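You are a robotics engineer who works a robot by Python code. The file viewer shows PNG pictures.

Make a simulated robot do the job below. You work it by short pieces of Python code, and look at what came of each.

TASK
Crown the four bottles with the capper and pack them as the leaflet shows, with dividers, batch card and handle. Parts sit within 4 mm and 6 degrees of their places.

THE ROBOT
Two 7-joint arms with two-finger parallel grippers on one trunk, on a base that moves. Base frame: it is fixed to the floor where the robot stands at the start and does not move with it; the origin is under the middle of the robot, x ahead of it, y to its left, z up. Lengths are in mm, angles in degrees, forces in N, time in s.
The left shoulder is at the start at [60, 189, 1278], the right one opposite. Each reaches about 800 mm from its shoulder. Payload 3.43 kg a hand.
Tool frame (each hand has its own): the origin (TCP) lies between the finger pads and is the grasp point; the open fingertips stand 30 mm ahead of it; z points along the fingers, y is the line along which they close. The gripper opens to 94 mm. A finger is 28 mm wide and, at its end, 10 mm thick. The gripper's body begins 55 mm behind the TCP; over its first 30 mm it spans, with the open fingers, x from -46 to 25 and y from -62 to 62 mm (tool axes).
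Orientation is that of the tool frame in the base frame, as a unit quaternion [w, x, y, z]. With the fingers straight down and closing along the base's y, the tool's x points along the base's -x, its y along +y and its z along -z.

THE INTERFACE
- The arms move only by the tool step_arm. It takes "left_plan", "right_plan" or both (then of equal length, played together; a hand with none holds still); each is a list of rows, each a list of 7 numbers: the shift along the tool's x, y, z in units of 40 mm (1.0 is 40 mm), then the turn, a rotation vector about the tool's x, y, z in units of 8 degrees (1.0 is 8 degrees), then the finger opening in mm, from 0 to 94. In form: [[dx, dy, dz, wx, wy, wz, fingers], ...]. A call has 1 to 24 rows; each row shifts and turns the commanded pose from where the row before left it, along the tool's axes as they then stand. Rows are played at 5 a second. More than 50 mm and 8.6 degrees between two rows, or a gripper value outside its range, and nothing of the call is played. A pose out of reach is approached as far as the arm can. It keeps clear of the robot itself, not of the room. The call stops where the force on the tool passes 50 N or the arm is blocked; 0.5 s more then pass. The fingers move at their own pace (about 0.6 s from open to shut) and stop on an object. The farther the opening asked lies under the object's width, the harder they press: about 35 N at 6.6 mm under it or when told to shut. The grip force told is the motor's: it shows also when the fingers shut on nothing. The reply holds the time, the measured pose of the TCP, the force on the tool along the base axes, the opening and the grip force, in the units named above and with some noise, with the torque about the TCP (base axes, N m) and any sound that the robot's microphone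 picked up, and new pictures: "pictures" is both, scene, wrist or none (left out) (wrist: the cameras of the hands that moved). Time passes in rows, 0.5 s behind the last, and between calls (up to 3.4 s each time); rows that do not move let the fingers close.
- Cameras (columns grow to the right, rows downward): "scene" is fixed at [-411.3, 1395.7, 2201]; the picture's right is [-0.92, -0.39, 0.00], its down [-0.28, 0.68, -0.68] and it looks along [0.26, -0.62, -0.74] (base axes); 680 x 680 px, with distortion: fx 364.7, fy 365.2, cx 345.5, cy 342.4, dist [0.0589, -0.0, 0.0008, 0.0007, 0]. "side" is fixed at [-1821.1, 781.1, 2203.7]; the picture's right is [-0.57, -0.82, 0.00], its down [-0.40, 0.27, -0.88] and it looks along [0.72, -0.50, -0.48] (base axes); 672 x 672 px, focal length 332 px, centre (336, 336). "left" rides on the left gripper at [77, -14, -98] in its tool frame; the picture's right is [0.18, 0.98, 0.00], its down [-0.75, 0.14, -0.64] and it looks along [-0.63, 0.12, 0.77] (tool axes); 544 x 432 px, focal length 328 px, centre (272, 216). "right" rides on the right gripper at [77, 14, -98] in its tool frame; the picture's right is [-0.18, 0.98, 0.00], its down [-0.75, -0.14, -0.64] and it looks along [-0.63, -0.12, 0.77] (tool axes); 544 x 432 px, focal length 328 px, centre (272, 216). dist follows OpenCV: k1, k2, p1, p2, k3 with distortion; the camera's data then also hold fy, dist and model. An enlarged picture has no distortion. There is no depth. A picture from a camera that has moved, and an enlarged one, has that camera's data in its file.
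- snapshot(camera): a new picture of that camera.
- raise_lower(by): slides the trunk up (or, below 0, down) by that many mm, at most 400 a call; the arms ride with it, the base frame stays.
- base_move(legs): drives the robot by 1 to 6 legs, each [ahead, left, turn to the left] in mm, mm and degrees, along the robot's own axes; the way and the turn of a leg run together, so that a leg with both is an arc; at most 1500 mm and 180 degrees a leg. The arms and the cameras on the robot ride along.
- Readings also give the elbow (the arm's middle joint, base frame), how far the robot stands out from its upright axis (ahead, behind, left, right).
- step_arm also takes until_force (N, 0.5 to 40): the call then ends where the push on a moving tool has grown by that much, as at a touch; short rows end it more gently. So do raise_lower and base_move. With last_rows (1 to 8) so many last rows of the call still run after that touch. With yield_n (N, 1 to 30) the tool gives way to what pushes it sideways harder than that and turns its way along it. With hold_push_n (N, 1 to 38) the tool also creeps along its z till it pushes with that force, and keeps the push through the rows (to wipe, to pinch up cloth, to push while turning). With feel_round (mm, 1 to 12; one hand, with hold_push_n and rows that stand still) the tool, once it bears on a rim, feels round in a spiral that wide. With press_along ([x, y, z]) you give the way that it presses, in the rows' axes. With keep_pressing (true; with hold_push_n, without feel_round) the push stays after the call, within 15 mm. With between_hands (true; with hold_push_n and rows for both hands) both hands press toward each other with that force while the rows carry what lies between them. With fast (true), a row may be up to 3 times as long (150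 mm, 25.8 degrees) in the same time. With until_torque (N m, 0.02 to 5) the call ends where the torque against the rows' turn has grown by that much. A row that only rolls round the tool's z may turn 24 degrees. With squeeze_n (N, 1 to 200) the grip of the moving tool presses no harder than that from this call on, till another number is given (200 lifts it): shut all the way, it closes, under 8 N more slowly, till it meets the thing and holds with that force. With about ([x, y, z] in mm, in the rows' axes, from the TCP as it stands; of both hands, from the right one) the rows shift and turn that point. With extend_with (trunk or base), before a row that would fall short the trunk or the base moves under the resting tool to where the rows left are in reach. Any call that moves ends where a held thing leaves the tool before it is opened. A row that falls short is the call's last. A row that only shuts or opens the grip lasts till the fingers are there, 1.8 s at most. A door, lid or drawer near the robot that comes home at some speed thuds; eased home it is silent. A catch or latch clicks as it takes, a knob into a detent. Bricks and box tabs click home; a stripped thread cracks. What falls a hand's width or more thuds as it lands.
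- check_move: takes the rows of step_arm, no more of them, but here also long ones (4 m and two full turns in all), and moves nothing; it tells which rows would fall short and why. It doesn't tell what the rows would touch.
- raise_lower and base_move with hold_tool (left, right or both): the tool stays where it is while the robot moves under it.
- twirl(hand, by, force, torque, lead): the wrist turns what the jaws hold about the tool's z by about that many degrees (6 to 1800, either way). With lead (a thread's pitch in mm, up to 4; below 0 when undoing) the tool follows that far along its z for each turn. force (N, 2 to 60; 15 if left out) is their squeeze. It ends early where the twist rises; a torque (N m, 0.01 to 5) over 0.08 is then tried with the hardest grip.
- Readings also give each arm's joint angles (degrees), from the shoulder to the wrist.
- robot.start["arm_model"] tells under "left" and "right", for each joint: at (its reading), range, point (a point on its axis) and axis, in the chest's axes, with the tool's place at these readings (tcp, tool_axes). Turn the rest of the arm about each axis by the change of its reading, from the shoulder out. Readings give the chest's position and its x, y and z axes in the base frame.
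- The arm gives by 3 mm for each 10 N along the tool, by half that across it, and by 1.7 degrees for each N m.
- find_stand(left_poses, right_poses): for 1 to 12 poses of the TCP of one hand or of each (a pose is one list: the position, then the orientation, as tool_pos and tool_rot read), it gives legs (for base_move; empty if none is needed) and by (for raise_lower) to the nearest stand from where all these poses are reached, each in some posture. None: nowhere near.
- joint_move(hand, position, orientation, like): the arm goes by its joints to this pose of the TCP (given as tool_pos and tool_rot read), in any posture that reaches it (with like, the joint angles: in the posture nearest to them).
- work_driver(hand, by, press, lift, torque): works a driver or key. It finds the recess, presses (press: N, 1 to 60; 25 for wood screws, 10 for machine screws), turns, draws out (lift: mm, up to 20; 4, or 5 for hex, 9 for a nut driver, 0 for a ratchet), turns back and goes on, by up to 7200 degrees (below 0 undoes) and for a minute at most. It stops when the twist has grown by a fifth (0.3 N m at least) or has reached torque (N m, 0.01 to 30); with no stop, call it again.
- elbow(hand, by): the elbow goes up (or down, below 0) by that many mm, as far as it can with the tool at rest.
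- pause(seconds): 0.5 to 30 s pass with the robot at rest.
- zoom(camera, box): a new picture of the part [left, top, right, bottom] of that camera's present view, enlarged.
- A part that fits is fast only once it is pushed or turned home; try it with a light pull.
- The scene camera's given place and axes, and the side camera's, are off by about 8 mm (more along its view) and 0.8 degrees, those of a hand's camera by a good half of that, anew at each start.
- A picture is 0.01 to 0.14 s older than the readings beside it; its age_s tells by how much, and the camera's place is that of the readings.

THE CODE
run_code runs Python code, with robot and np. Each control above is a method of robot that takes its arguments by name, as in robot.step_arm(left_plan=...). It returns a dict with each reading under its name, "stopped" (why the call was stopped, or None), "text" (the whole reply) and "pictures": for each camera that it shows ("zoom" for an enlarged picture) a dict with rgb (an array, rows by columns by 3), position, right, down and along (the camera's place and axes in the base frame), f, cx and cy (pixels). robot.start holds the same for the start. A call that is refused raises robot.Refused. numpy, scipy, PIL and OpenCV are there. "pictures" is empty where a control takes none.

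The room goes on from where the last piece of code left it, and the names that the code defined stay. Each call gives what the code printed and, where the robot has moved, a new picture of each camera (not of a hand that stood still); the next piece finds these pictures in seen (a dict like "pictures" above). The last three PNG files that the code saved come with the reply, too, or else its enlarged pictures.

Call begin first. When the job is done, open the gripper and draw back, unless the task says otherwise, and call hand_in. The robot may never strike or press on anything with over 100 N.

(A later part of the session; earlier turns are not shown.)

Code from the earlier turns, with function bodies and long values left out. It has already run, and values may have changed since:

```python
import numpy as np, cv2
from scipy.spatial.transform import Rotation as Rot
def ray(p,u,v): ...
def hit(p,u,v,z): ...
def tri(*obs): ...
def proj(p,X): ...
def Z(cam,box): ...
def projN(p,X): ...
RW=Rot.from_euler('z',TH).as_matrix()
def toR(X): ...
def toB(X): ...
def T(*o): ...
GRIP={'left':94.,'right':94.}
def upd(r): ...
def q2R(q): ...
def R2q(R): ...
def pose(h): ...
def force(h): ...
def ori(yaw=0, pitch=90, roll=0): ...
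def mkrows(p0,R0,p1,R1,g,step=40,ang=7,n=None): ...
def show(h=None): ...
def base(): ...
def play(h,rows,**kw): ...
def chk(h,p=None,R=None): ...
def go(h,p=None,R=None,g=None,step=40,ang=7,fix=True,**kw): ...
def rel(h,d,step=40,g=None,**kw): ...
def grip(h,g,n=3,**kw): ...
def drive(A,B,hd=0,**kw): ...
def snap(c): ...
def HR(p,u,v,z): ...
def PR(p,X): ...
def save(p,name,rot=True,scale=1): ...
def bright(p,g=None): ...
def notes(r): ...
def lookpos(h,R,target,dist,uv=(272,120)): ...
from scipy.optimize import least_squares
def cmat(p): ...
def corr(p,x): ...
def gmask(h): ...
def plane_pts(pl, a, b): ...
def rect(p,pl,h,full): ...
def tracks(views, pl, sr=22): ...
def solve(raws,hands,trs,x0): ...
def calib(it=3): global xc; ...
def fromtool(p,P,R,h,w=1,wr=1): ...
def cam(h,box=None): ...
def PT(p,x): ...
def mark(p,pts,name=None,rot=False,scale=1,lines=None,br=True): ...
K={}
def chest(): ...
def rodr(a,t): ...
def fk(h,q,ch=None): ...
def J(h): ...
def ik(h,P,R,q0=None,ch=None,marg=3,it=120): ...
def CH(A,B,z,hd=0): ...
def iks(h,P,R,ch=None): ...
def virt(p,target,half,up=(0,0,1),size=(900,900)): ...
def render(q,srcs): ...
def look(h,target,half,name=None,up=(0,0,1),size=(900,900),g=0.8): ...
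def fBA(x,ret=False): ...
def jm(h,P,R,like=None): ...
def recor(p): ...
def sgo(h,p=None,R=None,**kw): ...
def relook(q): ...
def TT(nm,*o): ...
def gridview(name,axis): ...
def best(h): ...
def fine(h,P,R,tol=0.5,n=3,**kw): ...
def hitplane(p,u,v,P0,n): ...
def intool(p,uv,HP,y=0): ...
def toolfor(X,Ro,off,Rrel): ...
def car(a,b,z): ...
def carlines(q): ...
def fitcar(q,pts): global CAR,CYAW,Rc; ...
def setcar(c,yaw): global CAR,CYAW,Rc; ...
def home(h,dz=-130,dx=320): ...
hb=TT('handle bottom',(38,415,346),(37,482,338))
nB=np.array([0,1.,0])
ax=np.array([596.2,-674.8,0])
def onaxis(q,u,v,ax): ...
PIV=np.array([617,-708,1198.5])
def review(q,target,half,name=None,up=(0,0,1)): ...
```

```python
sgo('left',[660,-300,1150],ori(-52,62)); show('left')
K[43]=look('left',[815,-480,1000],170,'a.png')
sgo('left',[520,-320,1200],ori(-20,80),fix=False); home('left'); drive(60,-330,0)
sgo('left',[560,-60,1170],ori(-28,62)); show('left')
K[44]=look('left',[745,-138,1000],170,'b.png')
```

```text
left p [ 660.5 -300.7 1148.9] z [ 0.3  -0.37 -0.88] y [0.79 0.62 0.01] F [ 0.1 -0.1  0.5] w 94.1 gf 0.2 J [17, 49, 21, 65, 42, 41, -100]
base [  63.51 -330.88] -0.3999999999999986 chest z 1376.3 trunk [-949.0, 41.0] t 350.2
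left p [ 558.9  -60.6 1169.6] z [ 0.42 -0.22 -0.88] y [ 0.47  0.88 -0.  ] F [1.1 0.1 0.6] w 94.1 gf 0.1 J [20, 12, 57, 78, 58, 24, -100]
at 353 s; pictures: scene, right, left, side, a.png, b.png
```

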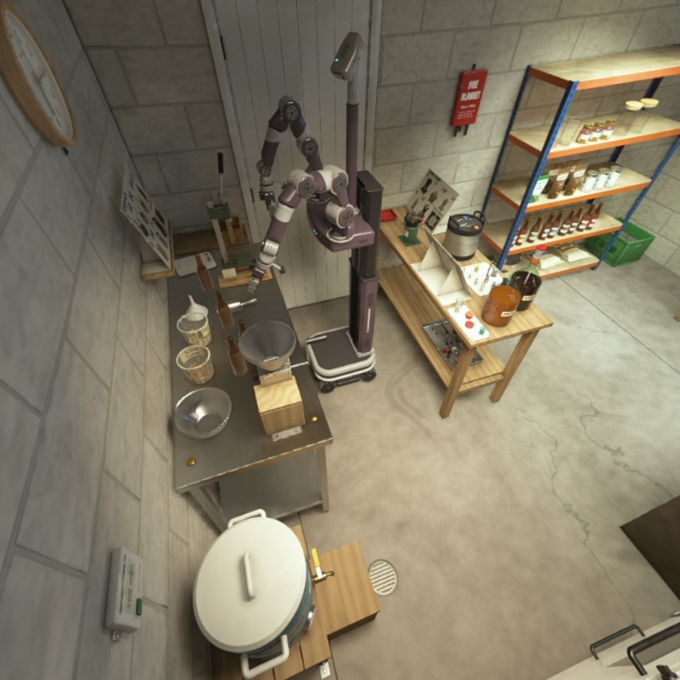

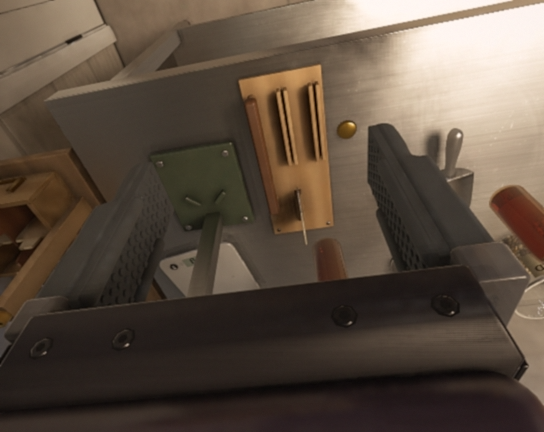

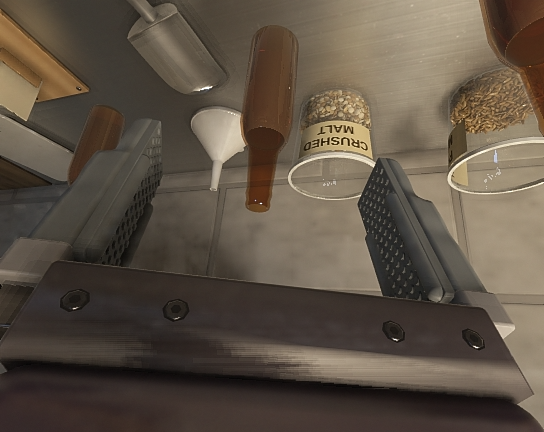

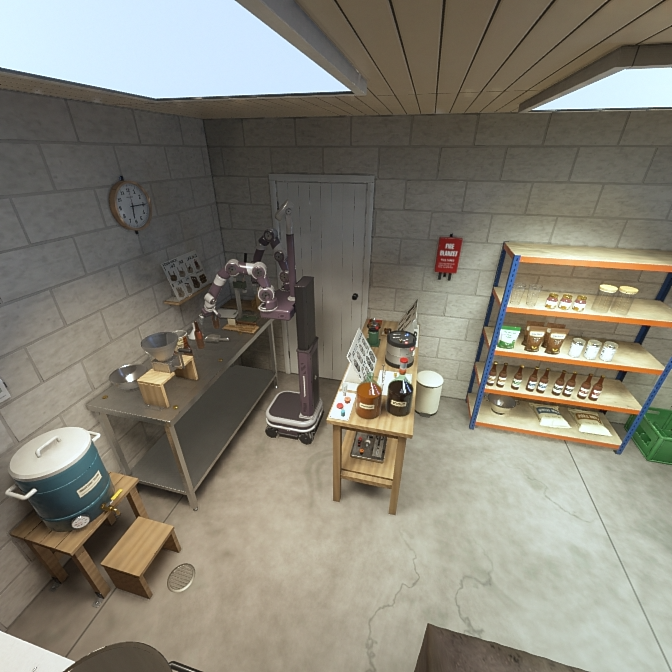

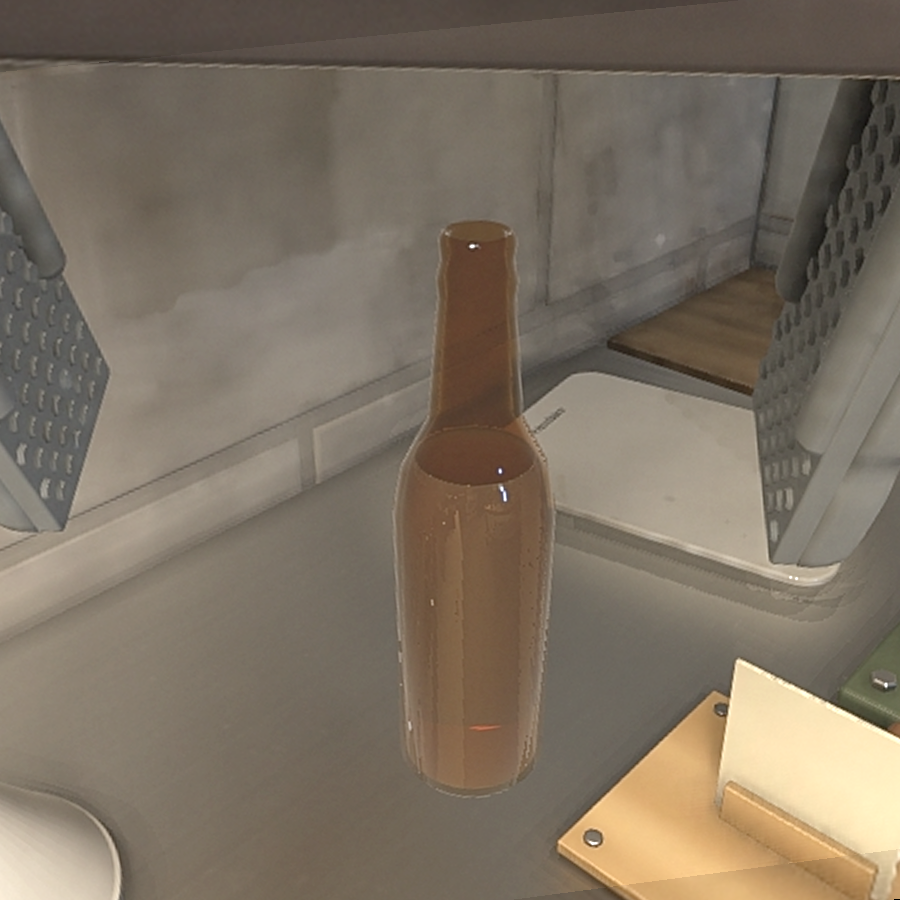

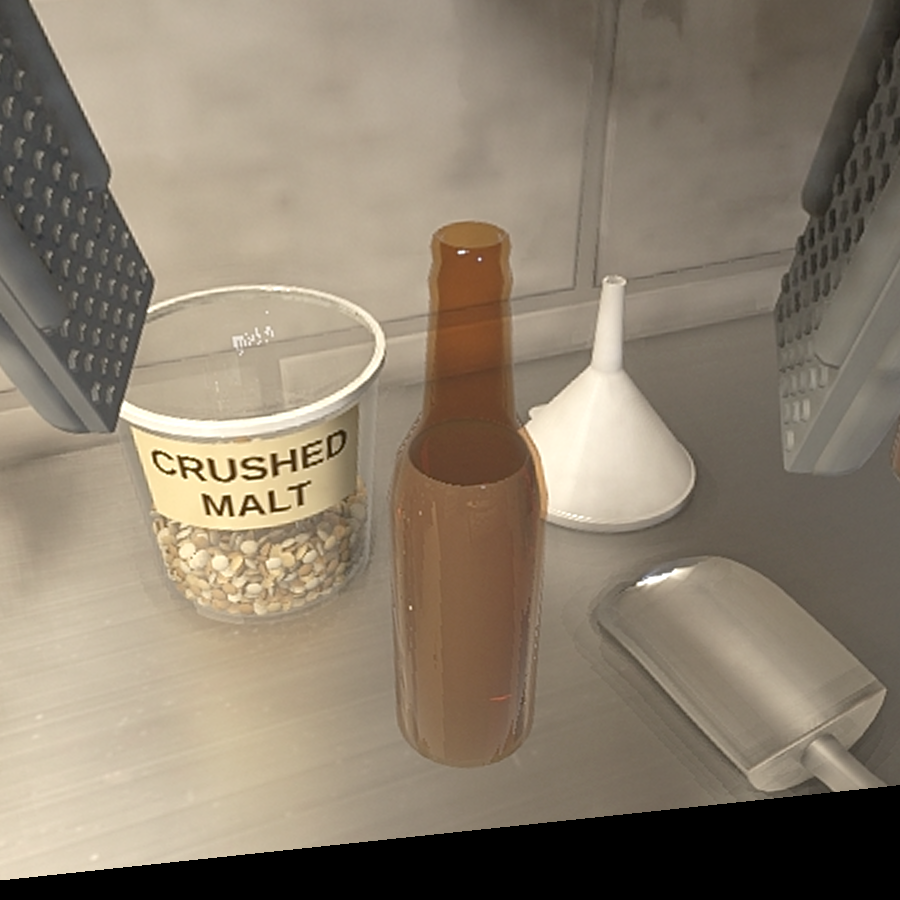

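```python
B1=TT('b1',(40,447,251),(43,478,232))
B2=TT('b2',(42,436,250),(44,471,236))
for l,r_ in [((440,238),(517,238)),((440,258),(515,258)),((436,280),(519,280)),((437,305),(517,305)),((433,360),(520,360)),((428,415),(523,415)),((394,505),(556,505)),((403,745),(541,745))]:
    a=onaxis(K[43],*l,B1); b=onaxis(K[43],*r_,B1); print(round(a[2],1),round(np.linalg.norm(a-b),1))
sgo('left',[500,-30,1190],ori(15,66)); show('left')
K[45]=look('left',[700,130,1000],200,'a.png')
sgo('left',[450,90,1200],ori(3,66)); show('left')
K[46]=look('left',[700,130,1000],200,'b.png')
```

```text
b1 [ 798.6 -475.4 1089.7] [0.2 0.2]
b2 [ 734.5 -141.  1089.3] [0.1 0.1]
1087.5 25.1
1080.7 24.7
1073.1 27.6
1064.2 26.9
1043.9 30.0
1022.6 33.7
985.7 60.0
864.9 58.7
left p [ 500.2  -29.4 1188.6] z [ 0.39  0.11 -0.91] y [-0.26  0.97  0.  ] F [ 0.5 -0.   0.3] w 94.1 gf 0.1 J [17, 8, 42, 106, 68, 1, -70]
left p [ 448.3   88.2 1200.6] z [ 0.41  0.02 -0.91] y [-0.05  1.   -0.01] F [ 0.2 -0.4  0.1] w 94.1 gf 0.0 J [44, 6, 46, 98, 55, 19, -91]
at 357 s; pictures: scene, left, side, a.png, b.png
```

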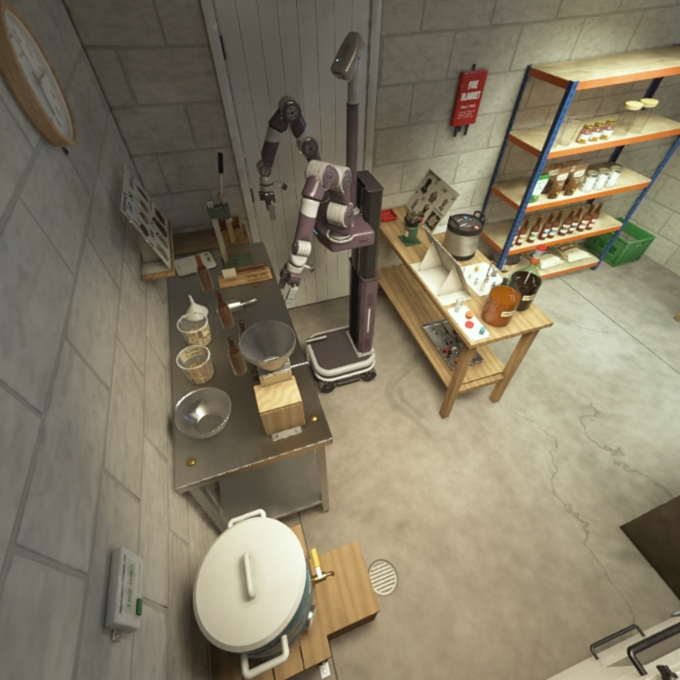

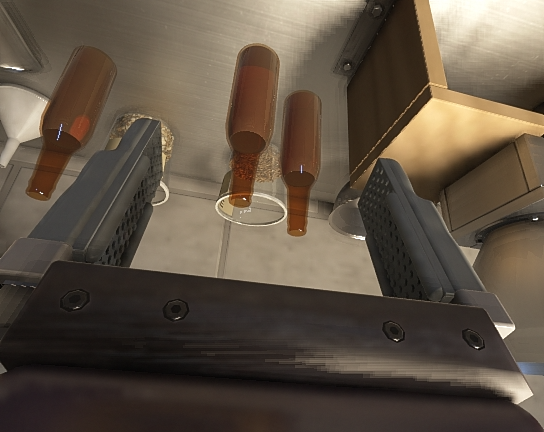

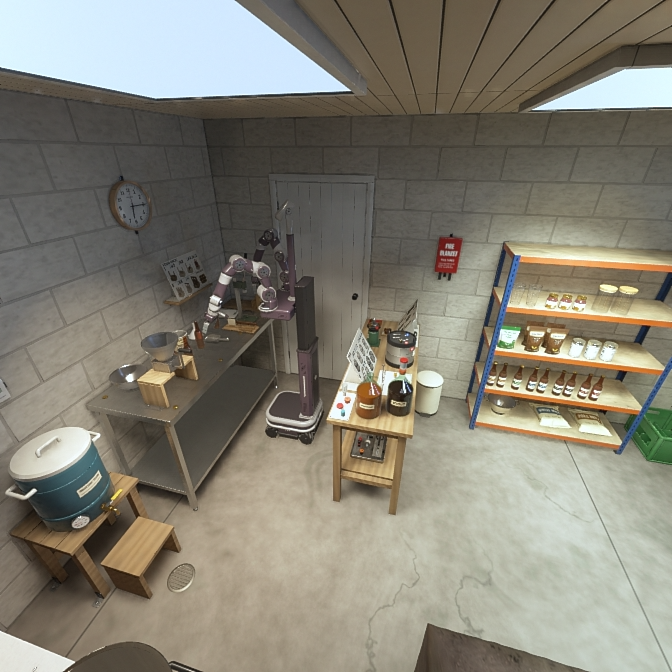

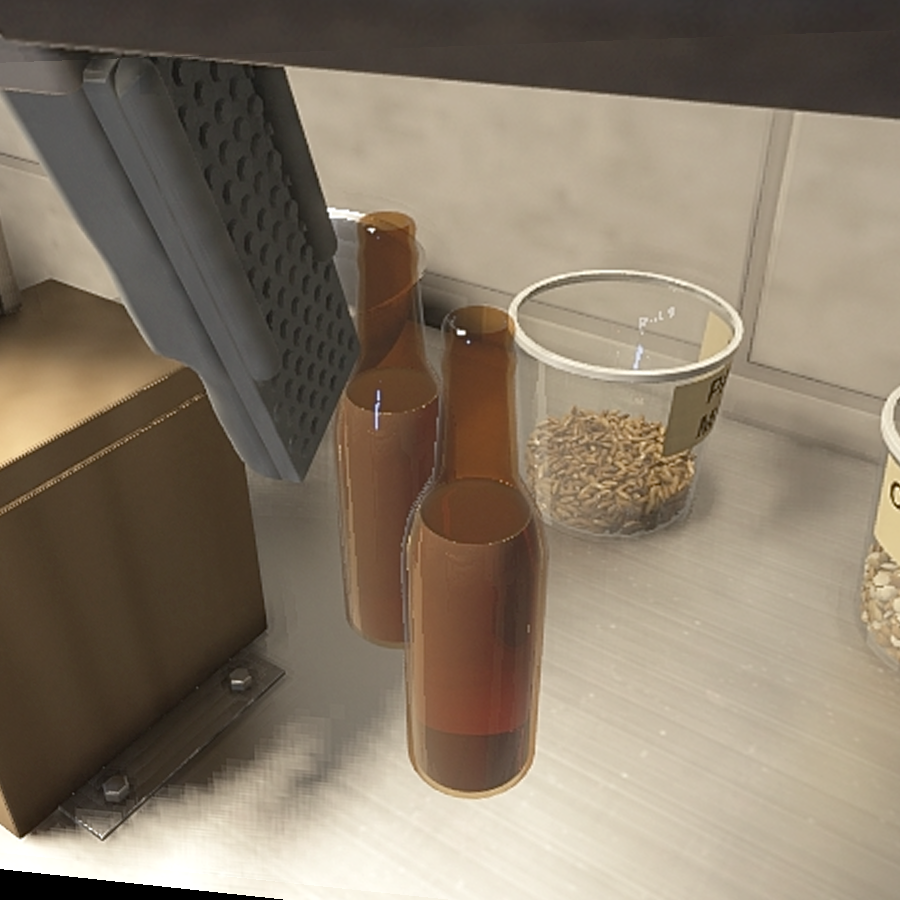

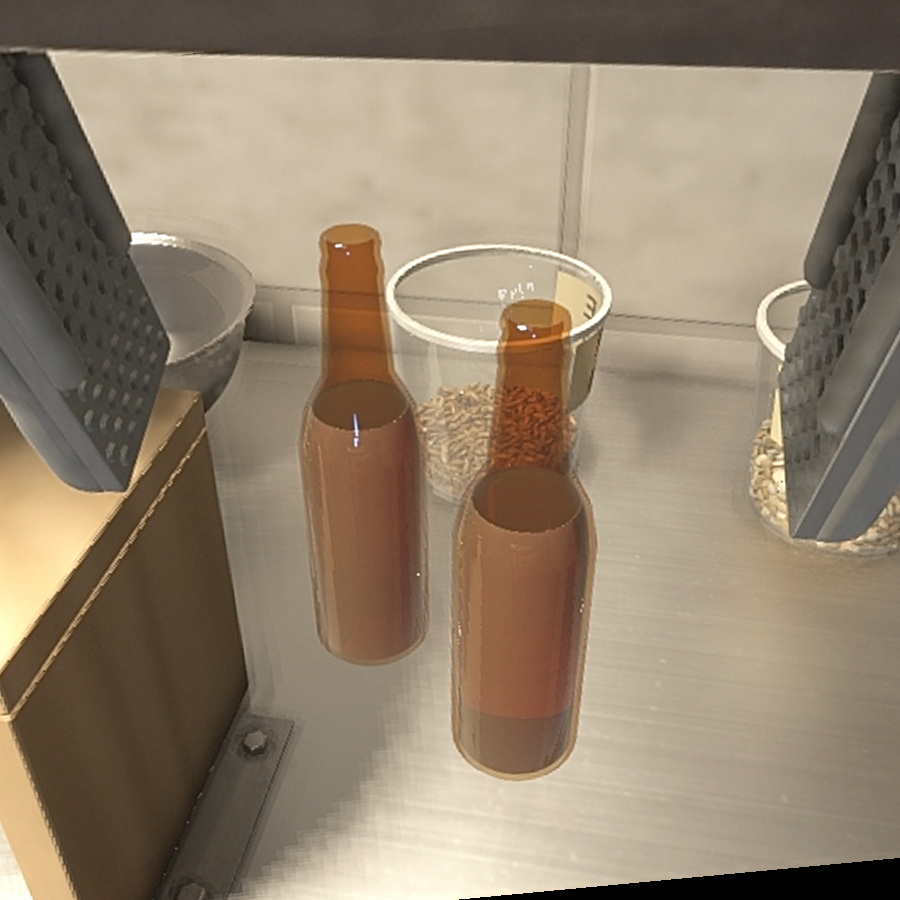

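```python
B3=TT('b3',(45,479,319),(46,535,314)); B4=TT('b4',(45,387,223),(46,350,236))
print(HR(K[45],479,319,1089.5),HR(K[46],535,314,1089.5),HR(K[45],387,223,1089.5),HR(K[46],350,236,1089.5))
TT('stand far top',(45,190,366),(46,198,391)); TT('stand far bot',(45,267,630),(46,248,689)); TT('bolt',(45,240,677),(46,255,739))
sgo('left',[420,-20,1150],ori(0,85),fix=False); home('left')
sgo('left',[440,20,1020],ori(0,90)); show('left')
K[47]=look('left',[470,25,863],60,'a.png',up=(1,0,0))
```

```text
b3 [ 662.    92.7 1090.2] [0.2 0.2]
b4 [ 719.8  175.5 1089.5] [0.1 0.1]
[ 663.64   93.69 1089.5 ] [ 662.95   92.77 1089.5 ] [ 719.54  175.31 1089.5 ] [ 720.04  175.57 1089.5 ]
stand far top [ 634.9  213.4 1054.4] [6.3 6.3]
stand far bot [669.1 229.6 861.2] [0.5 0.5]
bolt [631.3 212.1 869.9] [0.5 0.5]
  !! short by [2.5 2.7 5.6] 0.7
left p [ 437.5   17.3 1014.4] z [-0.01 -0.01 -1.  ] y [-0.    1.   -0.01] F [ 0.1  0.  -0.5] w 94.1 gf 0.1 J [27, 53, 19, 101, 2, 7, -28]
at 362 s; pictures: scene, left, side, a.png
```

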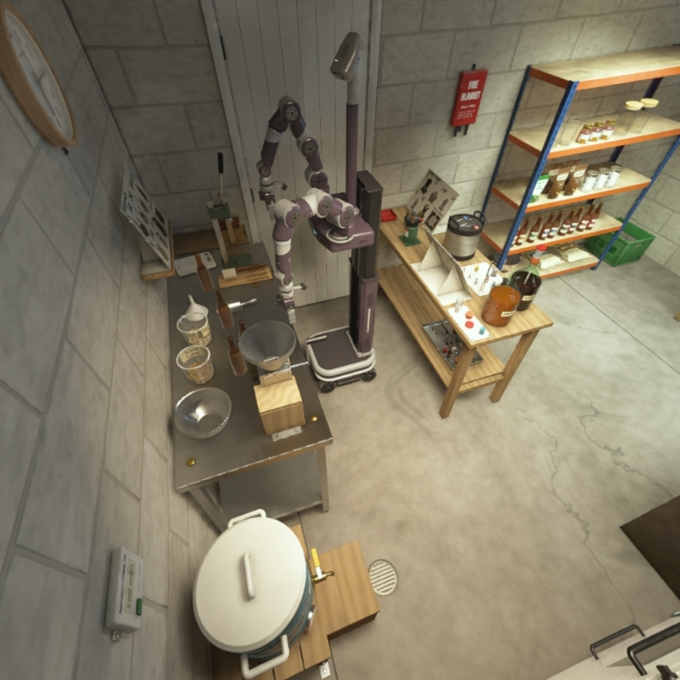

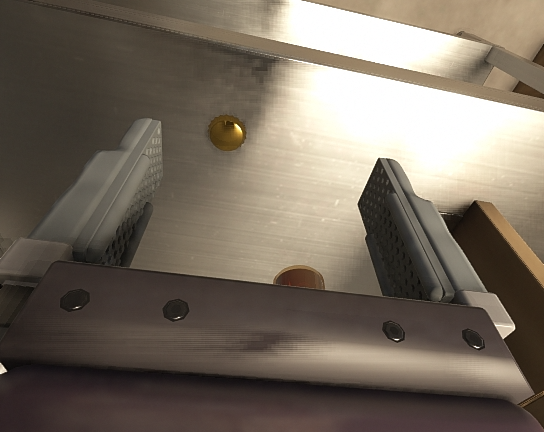

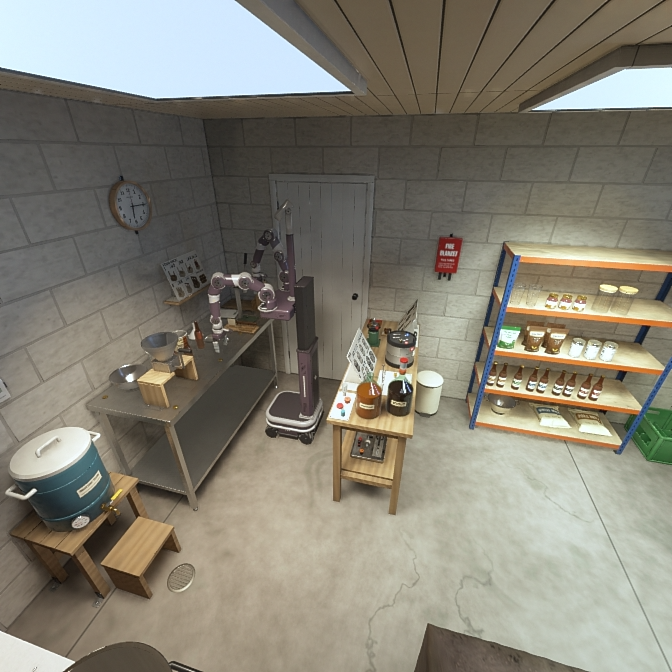

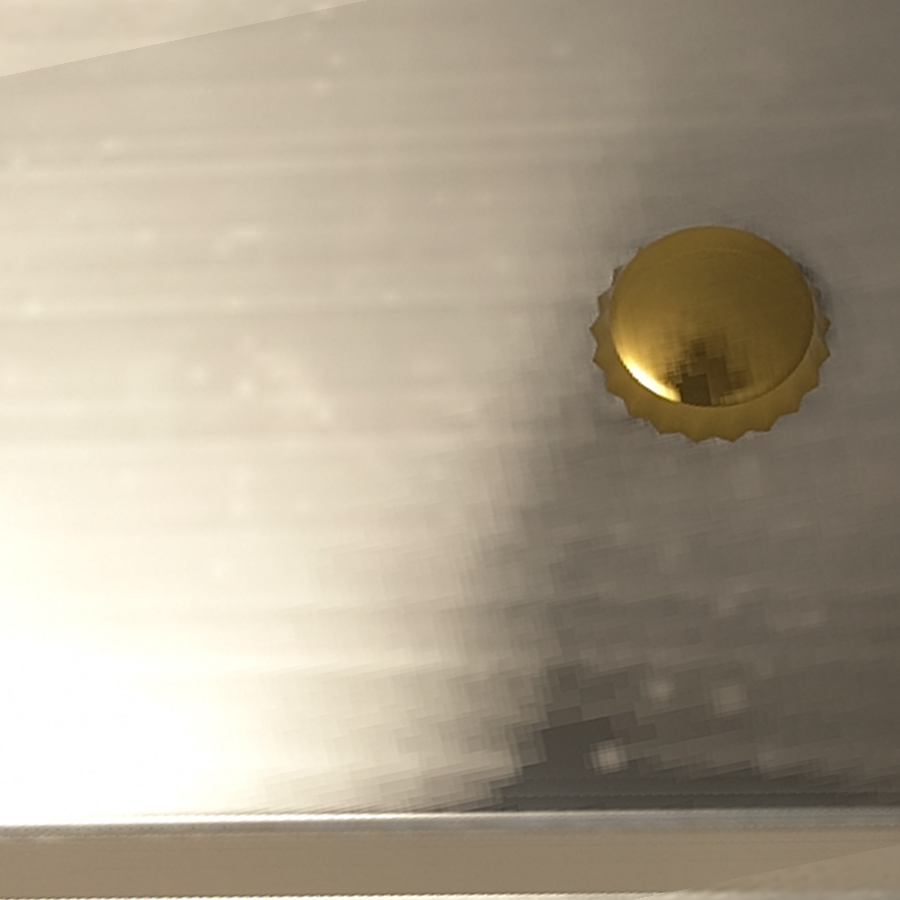

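```python
def goldmask(q,seed=None):
    im=cv2.GaussianBlur(q['rgb'],(0,0),1.5).astype(float); r,g,b=im[...,0],im[...,1],im[...,2]
    m=(((g-b)/(r+10)>0.27)&(g/(r+1)>0.62)&(r>35)).astype(np.uint8)
    m=cv2.morphologyEx(m,cv2.MORPH_OPEN,np.ones((3,3),np.uint8))
    n,lab,st,cen=cv2.connectedComponentsWithStats(m)
    sc=st[1:,4].astype(float)
    if seed is not None: sc=sc/(1+(np.linalg.norm(cen[1:]-seed,axis=1)/150)**4)
    k=1+np.argmax(sc); return (lab==k).astype(np.uint8)
ANG=np.linspace(0,2*np.pi,72,endpoint=False); DIRS=np.c_[np.cos(ANG),np.sin(ANG)]
CAPD=[16.0,13.6,6.0]
def cappts(c,dims=None,R=np.eye(3)):
    rb,rt,hh=CAPD if dims is None else dims
    return np.array(c)+np.vstack([np.c_[rb*DIRS,np.zeros(72)],np.c_[rt*DIRS,np.full(72,hh)]])@R.T
def PRN(q,X): return np.c_[projN(q,X@RW.T)]
def fitcap(qs,c0,z=None,dims=False,name=None):
    sup=[]
    for q in qs:
        m=goldmask(q,PR(q,c0)); pts=cv2.convexHull(np.argwhere(m)[:,::-1].astype(np.int32))[:,0].astype(float); sup.append((pts@DIRS.T).max(0))
    def unp(x): return np.r_[x[:2],x[2] if z is None else z],(x[3:6] if dims else None)
    def f(x):
        c,d=unp(x); return np.concatenate([((PRN(q,cappts(c,d))@DIRS.T).max(0)-s)*np.linalg.norm(toR(q['position'])-c)/q['f'] for q,s in zip(qs,sup)]+[(x[2:]-x0[2:])*0.02])
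    x0=np.r_[c0,CAPD]; s=least_squares(f,x0,loss='soft_l1',f_scale=0.3); c,d=unp(s.x)
    print('cap',c.round(2),d,'rms',np.sqrt((s.fun**2).mean()).round(2))
    if name:
        ims=[]
        for q in qs:
            P_=PRN(q,cappts(c,d)); ims.append(mark(q,[],lines=[P_[:72],P_[72:]],br=False))
        save(np.hstack(ims),name,False)
    return c
c0=HR(K[47],711,335,861); print(c0)
q1=look('left',c0,30,up=(1,0,0),size=(600,600))
sgo('left',[c0[0],c0[1]+60,960],ori(-80,85))
q2=look('left',c0,30,up=(1,0,0),size=(600,600))
CD=fitcap([q1,q2],c0,dims=True,name='a.png')
```

```text
[486.67 -10.49 861.  ]
cap [487.69 -10.44 859.52] [16.24 12.82  7.38] rms 0.19
at 365 s; pictures: scene, left, side, a.png
```

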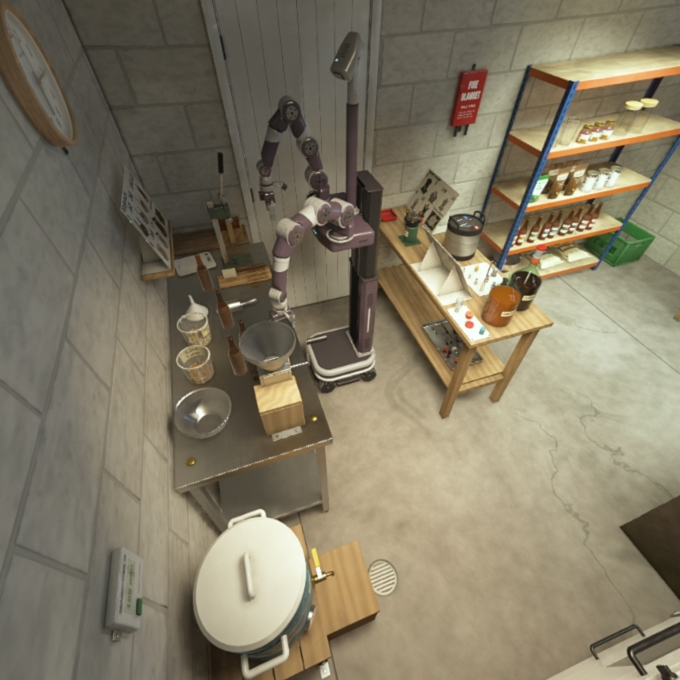

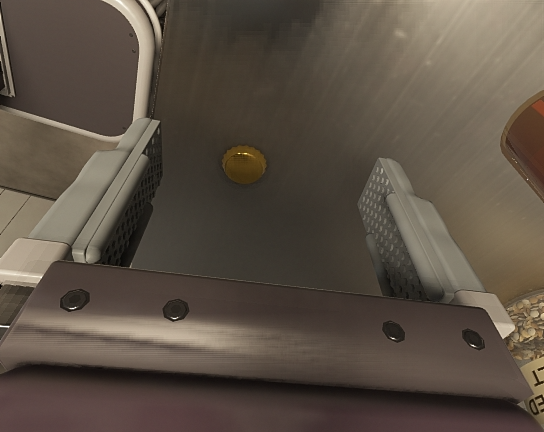

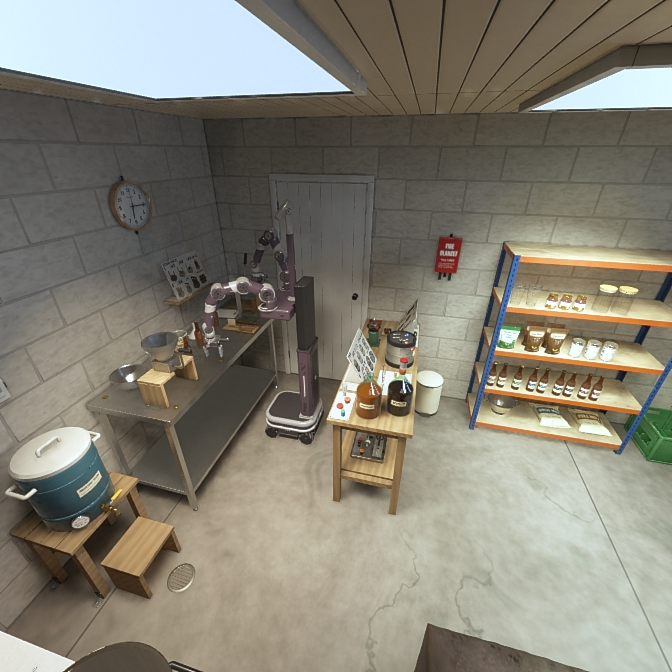

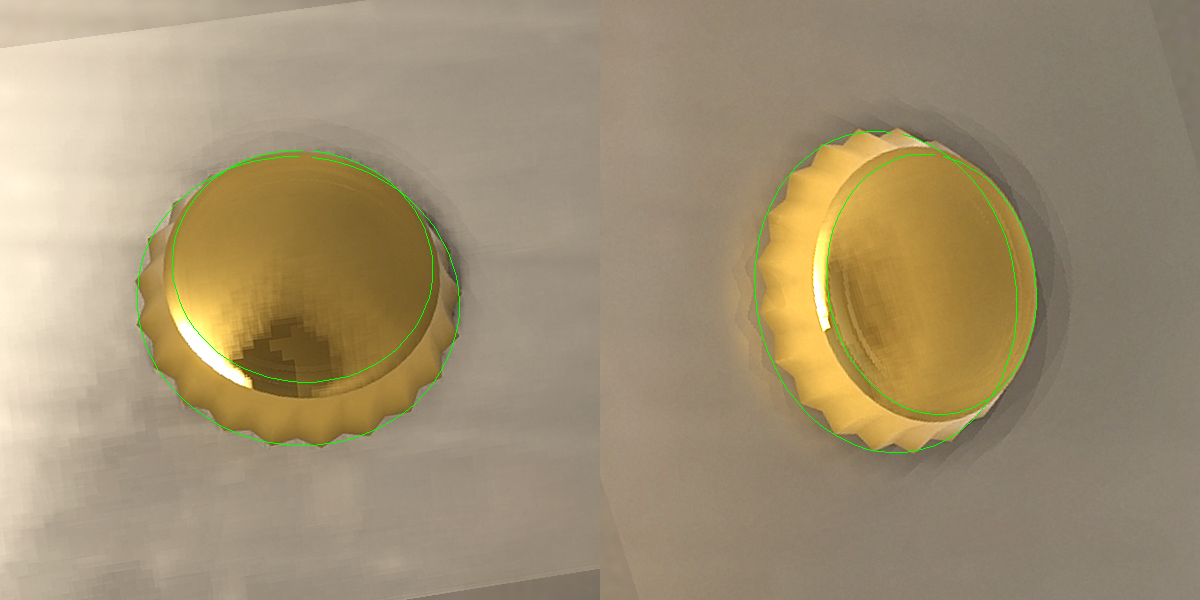

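```python
CAPD=[16.2,13.5,6.3]; TZ=860.
sgo('left',[450,0,1100],ori(-20,90),fix=False); home('left')
def lev(th,r=240,s=1,dB=0):
    t=np.radians(th); u=np.array([-np.sin(t),0,np.cos(t)]); z=np.array([0,1.,0]); x=s*u; y=np.cross(z,x)
    return PIV+r*u+[0,dB,0],np.c_[x,y,z]
for bA in (0,50):
  ch=CH(bA,-700,1376)
  for s in (1,-1):
    sols=iks('right',*lev(12,s=s),ch)
    for q in sols:
        out=[]
        for th in (12,40,70,100,125):
            q,e=ik('right',*lev(th,s=s),q,ch); out.append((q.round().astype(int).tolist(),round(e)))
        print(bA,s,out)
ch=CH(30,-700,1376)
for nm,P,R in [('capper',[596,-675,1067],ori(20,12)),('pre',[480,-715,1080],ori(20,12)),('FR',[635,-1036,1065],ori(-14,12)),('FRup',[635,-1036,1185],ori(-14,12)),('FL',[635,-959,1065],ori(10,12)),('mid',[440,-850,1185],ori(0,12)),('NR',[565,-1036,1065],ori(-14,12))]:
    q,e=ik('right',P,R,[0,40,30,90,0,-60,0],ch); print(nm,q.round(),round(e),fk('right',q,ch)[2][3].round(),fk('right',q,ch)[2][5].round())
```

```text
0 1 [([3, 32, 49, 32, -91, -93, -124], 0), ([3, 3, 78, 47, -92, -93, -169], 0), ([1, 22, 92, 5, -104, -101, -169], 113), ([-7, 23, 92, 5, -121, -81, -169], 224), ([-27, 32, 92, 5, -153, -31, -169], 278)]
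0 -1 [([3, 32, 49, 32, -91, -93, 56], 0), ([3, 3, 78, 47, -92, -93, 11], 0), ([4, 1, 92, 55, -94, -92, -38], 0), ([4, 31, 91, 38, -94, -91, -80], 0), ([4, 67, 74, 14, -93, -92, -100], 0)]
50 1 [([3, 17, 57, 47, -92, -93, -132], 0), ([4, -14, 92, 51, -93, -93, -169], 2), ([-1, -15, 92, 50, -111, -86, -169], 137), ([-21, -15, 92, 54, -132, -49, -169], 243), ([-54, -15, 92, 99, -161, 52, -144], 249)]
50 -1 [([3, 17, 57, 47, -92, -93, 48], 0), ([4, -8, 80, 63, -93, -93, 5], 0), ([5, -7, 92, 71, -94, -92, -46], 0), ([5, 25, 91, 54, -95, -91, -91], 0), ([4, 59, 81, 26, -94, -91, -111], 0)]
capper [-25.  66.  35.  74.   5. -73.  -0.] 0 [ 357. -767. 1377.] [ 408. -744. 1110.]
pre [-27.  56.  50.  92.   7. -95.   2.] 0 [ 333. -762. 1391.] [ 292. -784. 1123.]
FR [ 16.  68.  33.  72.  -2. -71.   0.] 0 [ 374. -969. 1372.] [ 440. -987. 1108.]
FRup [ 16.  45.  33.  89.  -2. -66.   0.] 0 [ 354. -963. 1485.] [ 440. -988. 1228.]
FL [ 17.  68.  33.  72. -28. -72.   3.] 0 [ 372. -974. 1372.] [ 438. -994. 1108.]
mid [ -14.   30.   57.  118.   14. -102.    6.] 0 [ 321. -829. 1487.] [ 239. -850. 1228.]
NR [ 19.  62.  41.  82.  -5. -83.  -0.] 0 [ 360. -984. 1380.] [ 370. -988. 1108.]
at 370 s; pictures: scene, left, side
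```

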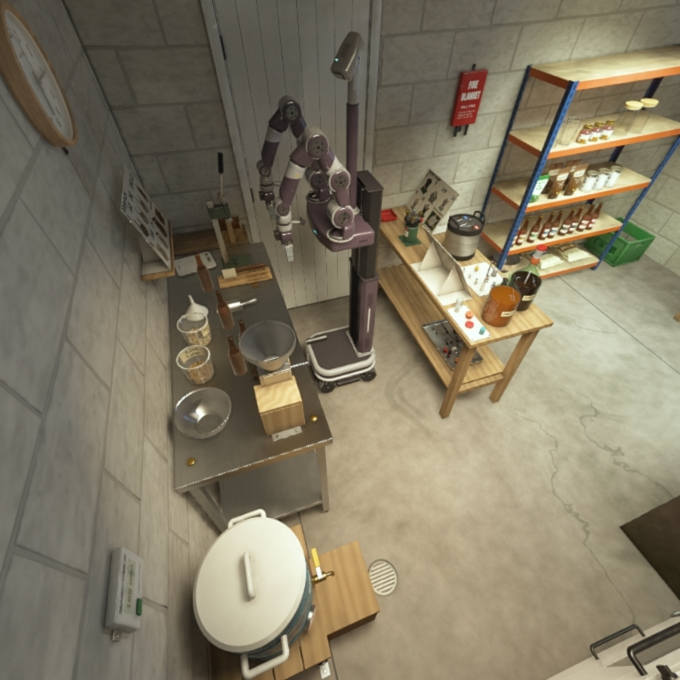

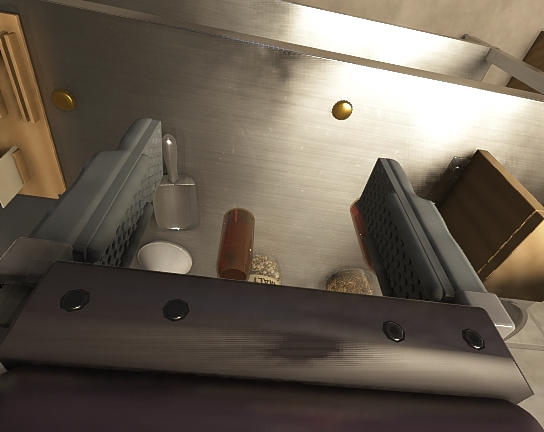

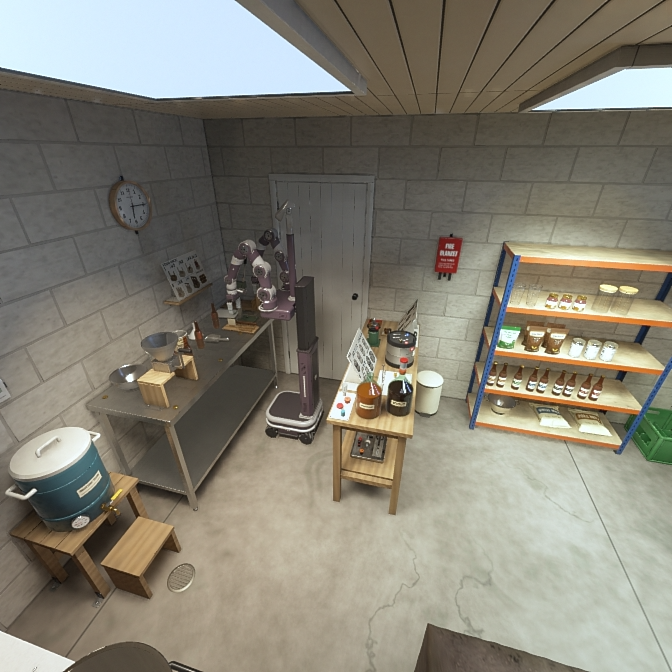

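```python
BH=229.5; NG=29; PIT=12; ZO=12
def neck(top,yaw,back=0,dz=0):
    R=ori(yaw,PIT); y=np.radians(yaw)
    return np.array(top,float)+[0,0,-NG+dz]-ZO*R[:,2]-back*np.array([np.cos(y),np.sin(y),0]),R
drive(60,-170,0)
P,R=neck(B2,18,back=170,dz=50); q,e=ik('right',P,R,[0,40,30,90,0,-60,0]); print(P,q,e)
jm('right',P,R,q)
sgo('right',*neck(B2,18,back=90),g=60); show('right')
K[50]=look('right',B2-[0,0,30],50,'a.png'); mark(K[50],[PR(K[50],B2),PR(K[50],B2-[0,0,29]),PR(K[50],B2-[0,0,70])],'a.png',br=False);
```

```text
base [  60.95 -167.24] -0.3999999999999986 chest z 1375.8 trunk [-949.0, 41.0] t 371.9
[ 561.63 -197.18 1112.82] [-21.55  50.58  44.64  93.46   2.75 -86.68   0.48] 0.004828978614774964
right p [ 561.6 -196.8 1113.2] z [ 0.93  0.3  -0.2 ] y [-0.31  0.95 -0.  ] F [-0.1  0.2  0.7] w 93.6 gf 0.0 J [-22, 51, 42, 96, 3, -88, 0]
right p [ 637.4 -172.3 1062.7] z [ 0.93  0.3  -0.21] y [-0.31  0.95  0.01] F [-0.3 -0.6  0.8] w 60.2 gf 0.0 J [-21, 67, 34, 76, 2, -74, 0]
at 376 s; pictures: scene, right, left, side, a.png
```

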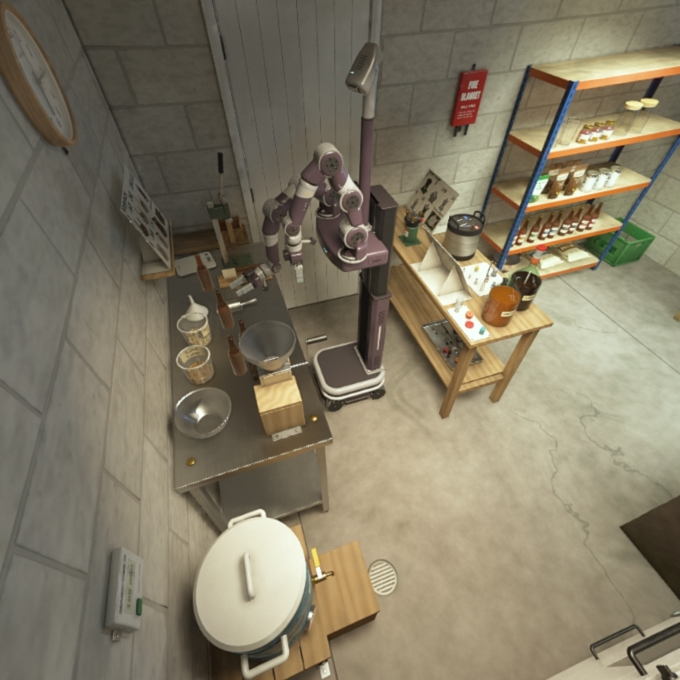

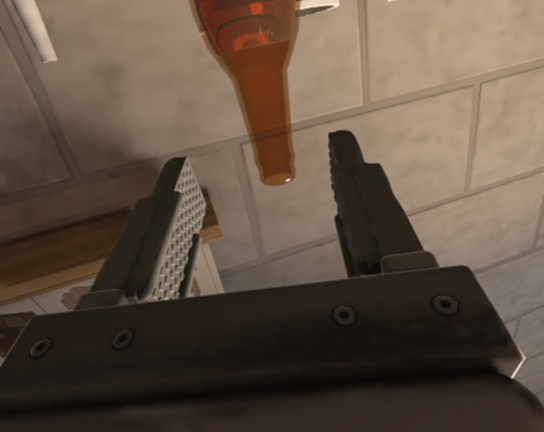

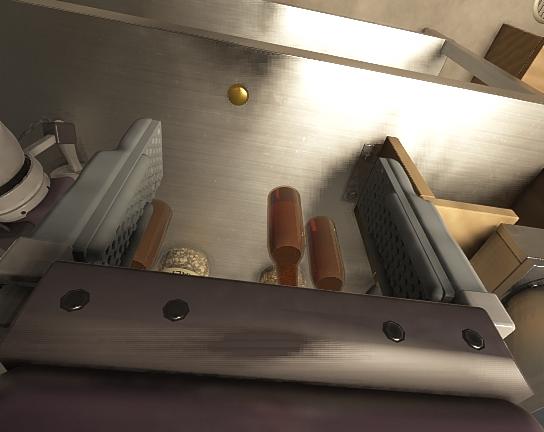

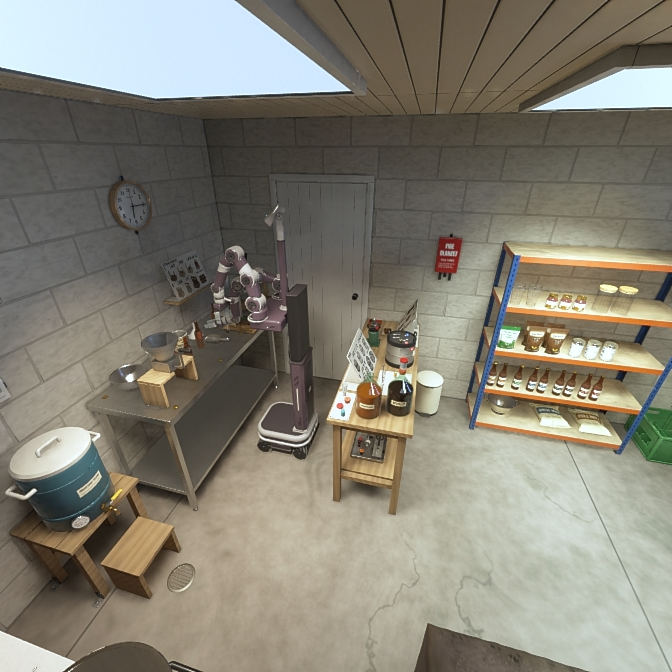

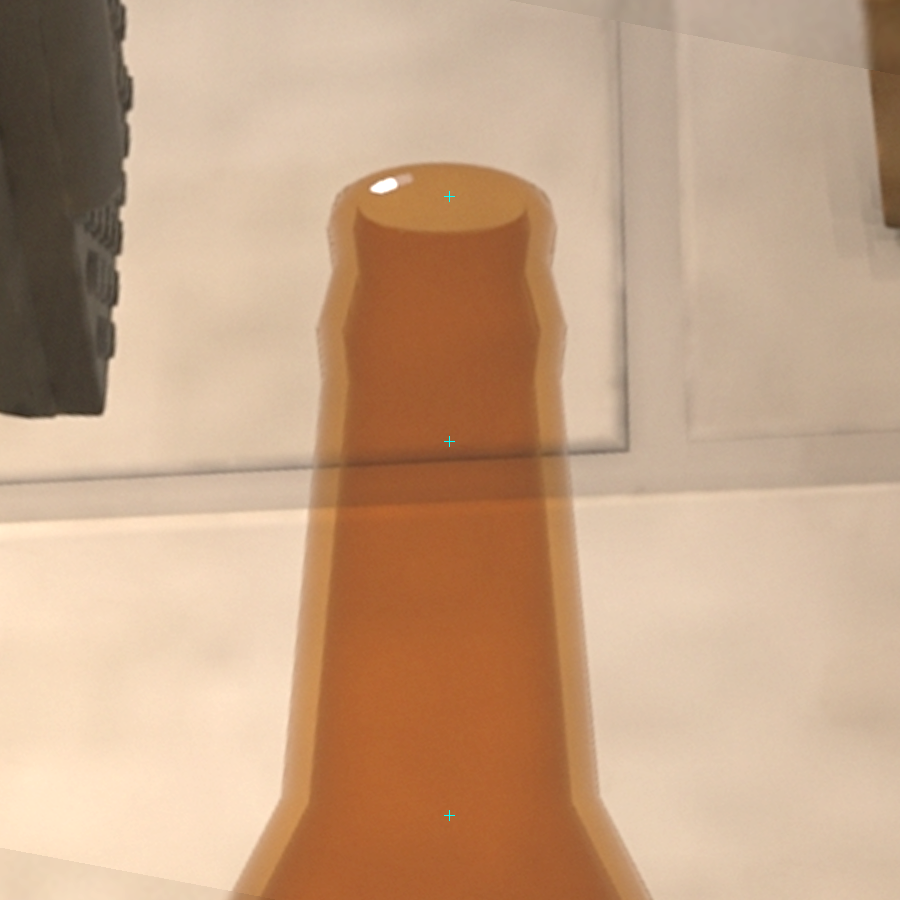

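```python
def closeslow(h,w0,w1,step=3.5,**kw):
    rows=[[0,0,0,0,0,0,float(w)] for w in np.arange(w0-step,w1,-step)]+[[0,0,0,0,0,0,0.]]*3
    GRIP[h]=0.; return play(h,rows,**kw)
def smooth(h,P,R=None,vmax=25,**kw):
    # straight move with ease-in and ease-out
    p0,R0=pose(h); R=R0 if R is None else R; P=np.array(P,float)
    t=chk(h,P,R)['text']
    if 'every row' not in t: raise RuntimeError(t)
    rv=Rot.from_matrix(R0.T@R).as_rotvec(); L=np.linalg.norm(P-p0)
    n=max(3,int(np.ceil(1.5*max(L/vmax,np.degrees(np.linalg.norm(rv))/5))))
    n=min(n,24) if 1.5*L/24<45 else n
    s=np.linspace(0,1,n+1); s=3*s**2-2*s**3; rows=[]
    for a,b in zip(s[:-1],s[1:]):
        Ra=R0@Rot.from_rotvec(rv*a).as_matrix()
        rows.append([float(v) for v in list(Ra.T@(P-p0)*(b-a)/40)+list(np.degrees(rv*(b-a))/8)+[GRIP[h]]])
    r=play(h,rows,**kw)
    if r['stopped'] and 'until_force' not in kw: raise RuntimeError(r['stopped'])
    return r
B2=B2+[-0.1,0.4,0]
P,R=neck(B2,18); sgo('right',P,R,step=20,until_force=3); fine('right',P,R,n=1,tol=0.8); show('right')
closeslow('right',48,24); show('right'); BG=best('right'); print(BG[1].T@(B2-BG[0]))
rel('right',[0,0,30],step=6); upd(robot.pause(seconds=1)); show('right')
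sgo('left',[520,-20,1130],ori(-22,68))
K[51]=look('left',B2+[0,0,-70],150,'a.png')
```

```text
fine err [-0.8  0.2 -0. ] 0.13
right p [ 723.7 -144.7 1063. ] z [ 0.93  0.3  -0.2 ] y [-0.31  0.95 -0.  ] F [ 0.2 -0.4 -0.2] w 60.2 gf 0.0 J [-21, 78, 22, 58, 2, -56, -1]
right p [ 723.2 -144.1 1062.4] z [ 0.93  0.3  -0.2 ] y [-0.31  0.95  0.  ] F [-0.1 -0.4  0.2] w 29.8 gf 34.3 J [-21, 78, 22, 58, 2, -56, -1]
[-28.91   0.14   5.91]
right p [ 723.1 -144.4 1092.5] z [ 0.93  0.3  -0.21] y [-0.31  0.95  0.  ] F [-0.7  0.4 -5.8] w 29.8 gf 34.3 J [-20, 72, 23, 63, 2, -56, -1]
at 388 s; pictures: scene, right, left, side, a.png
```

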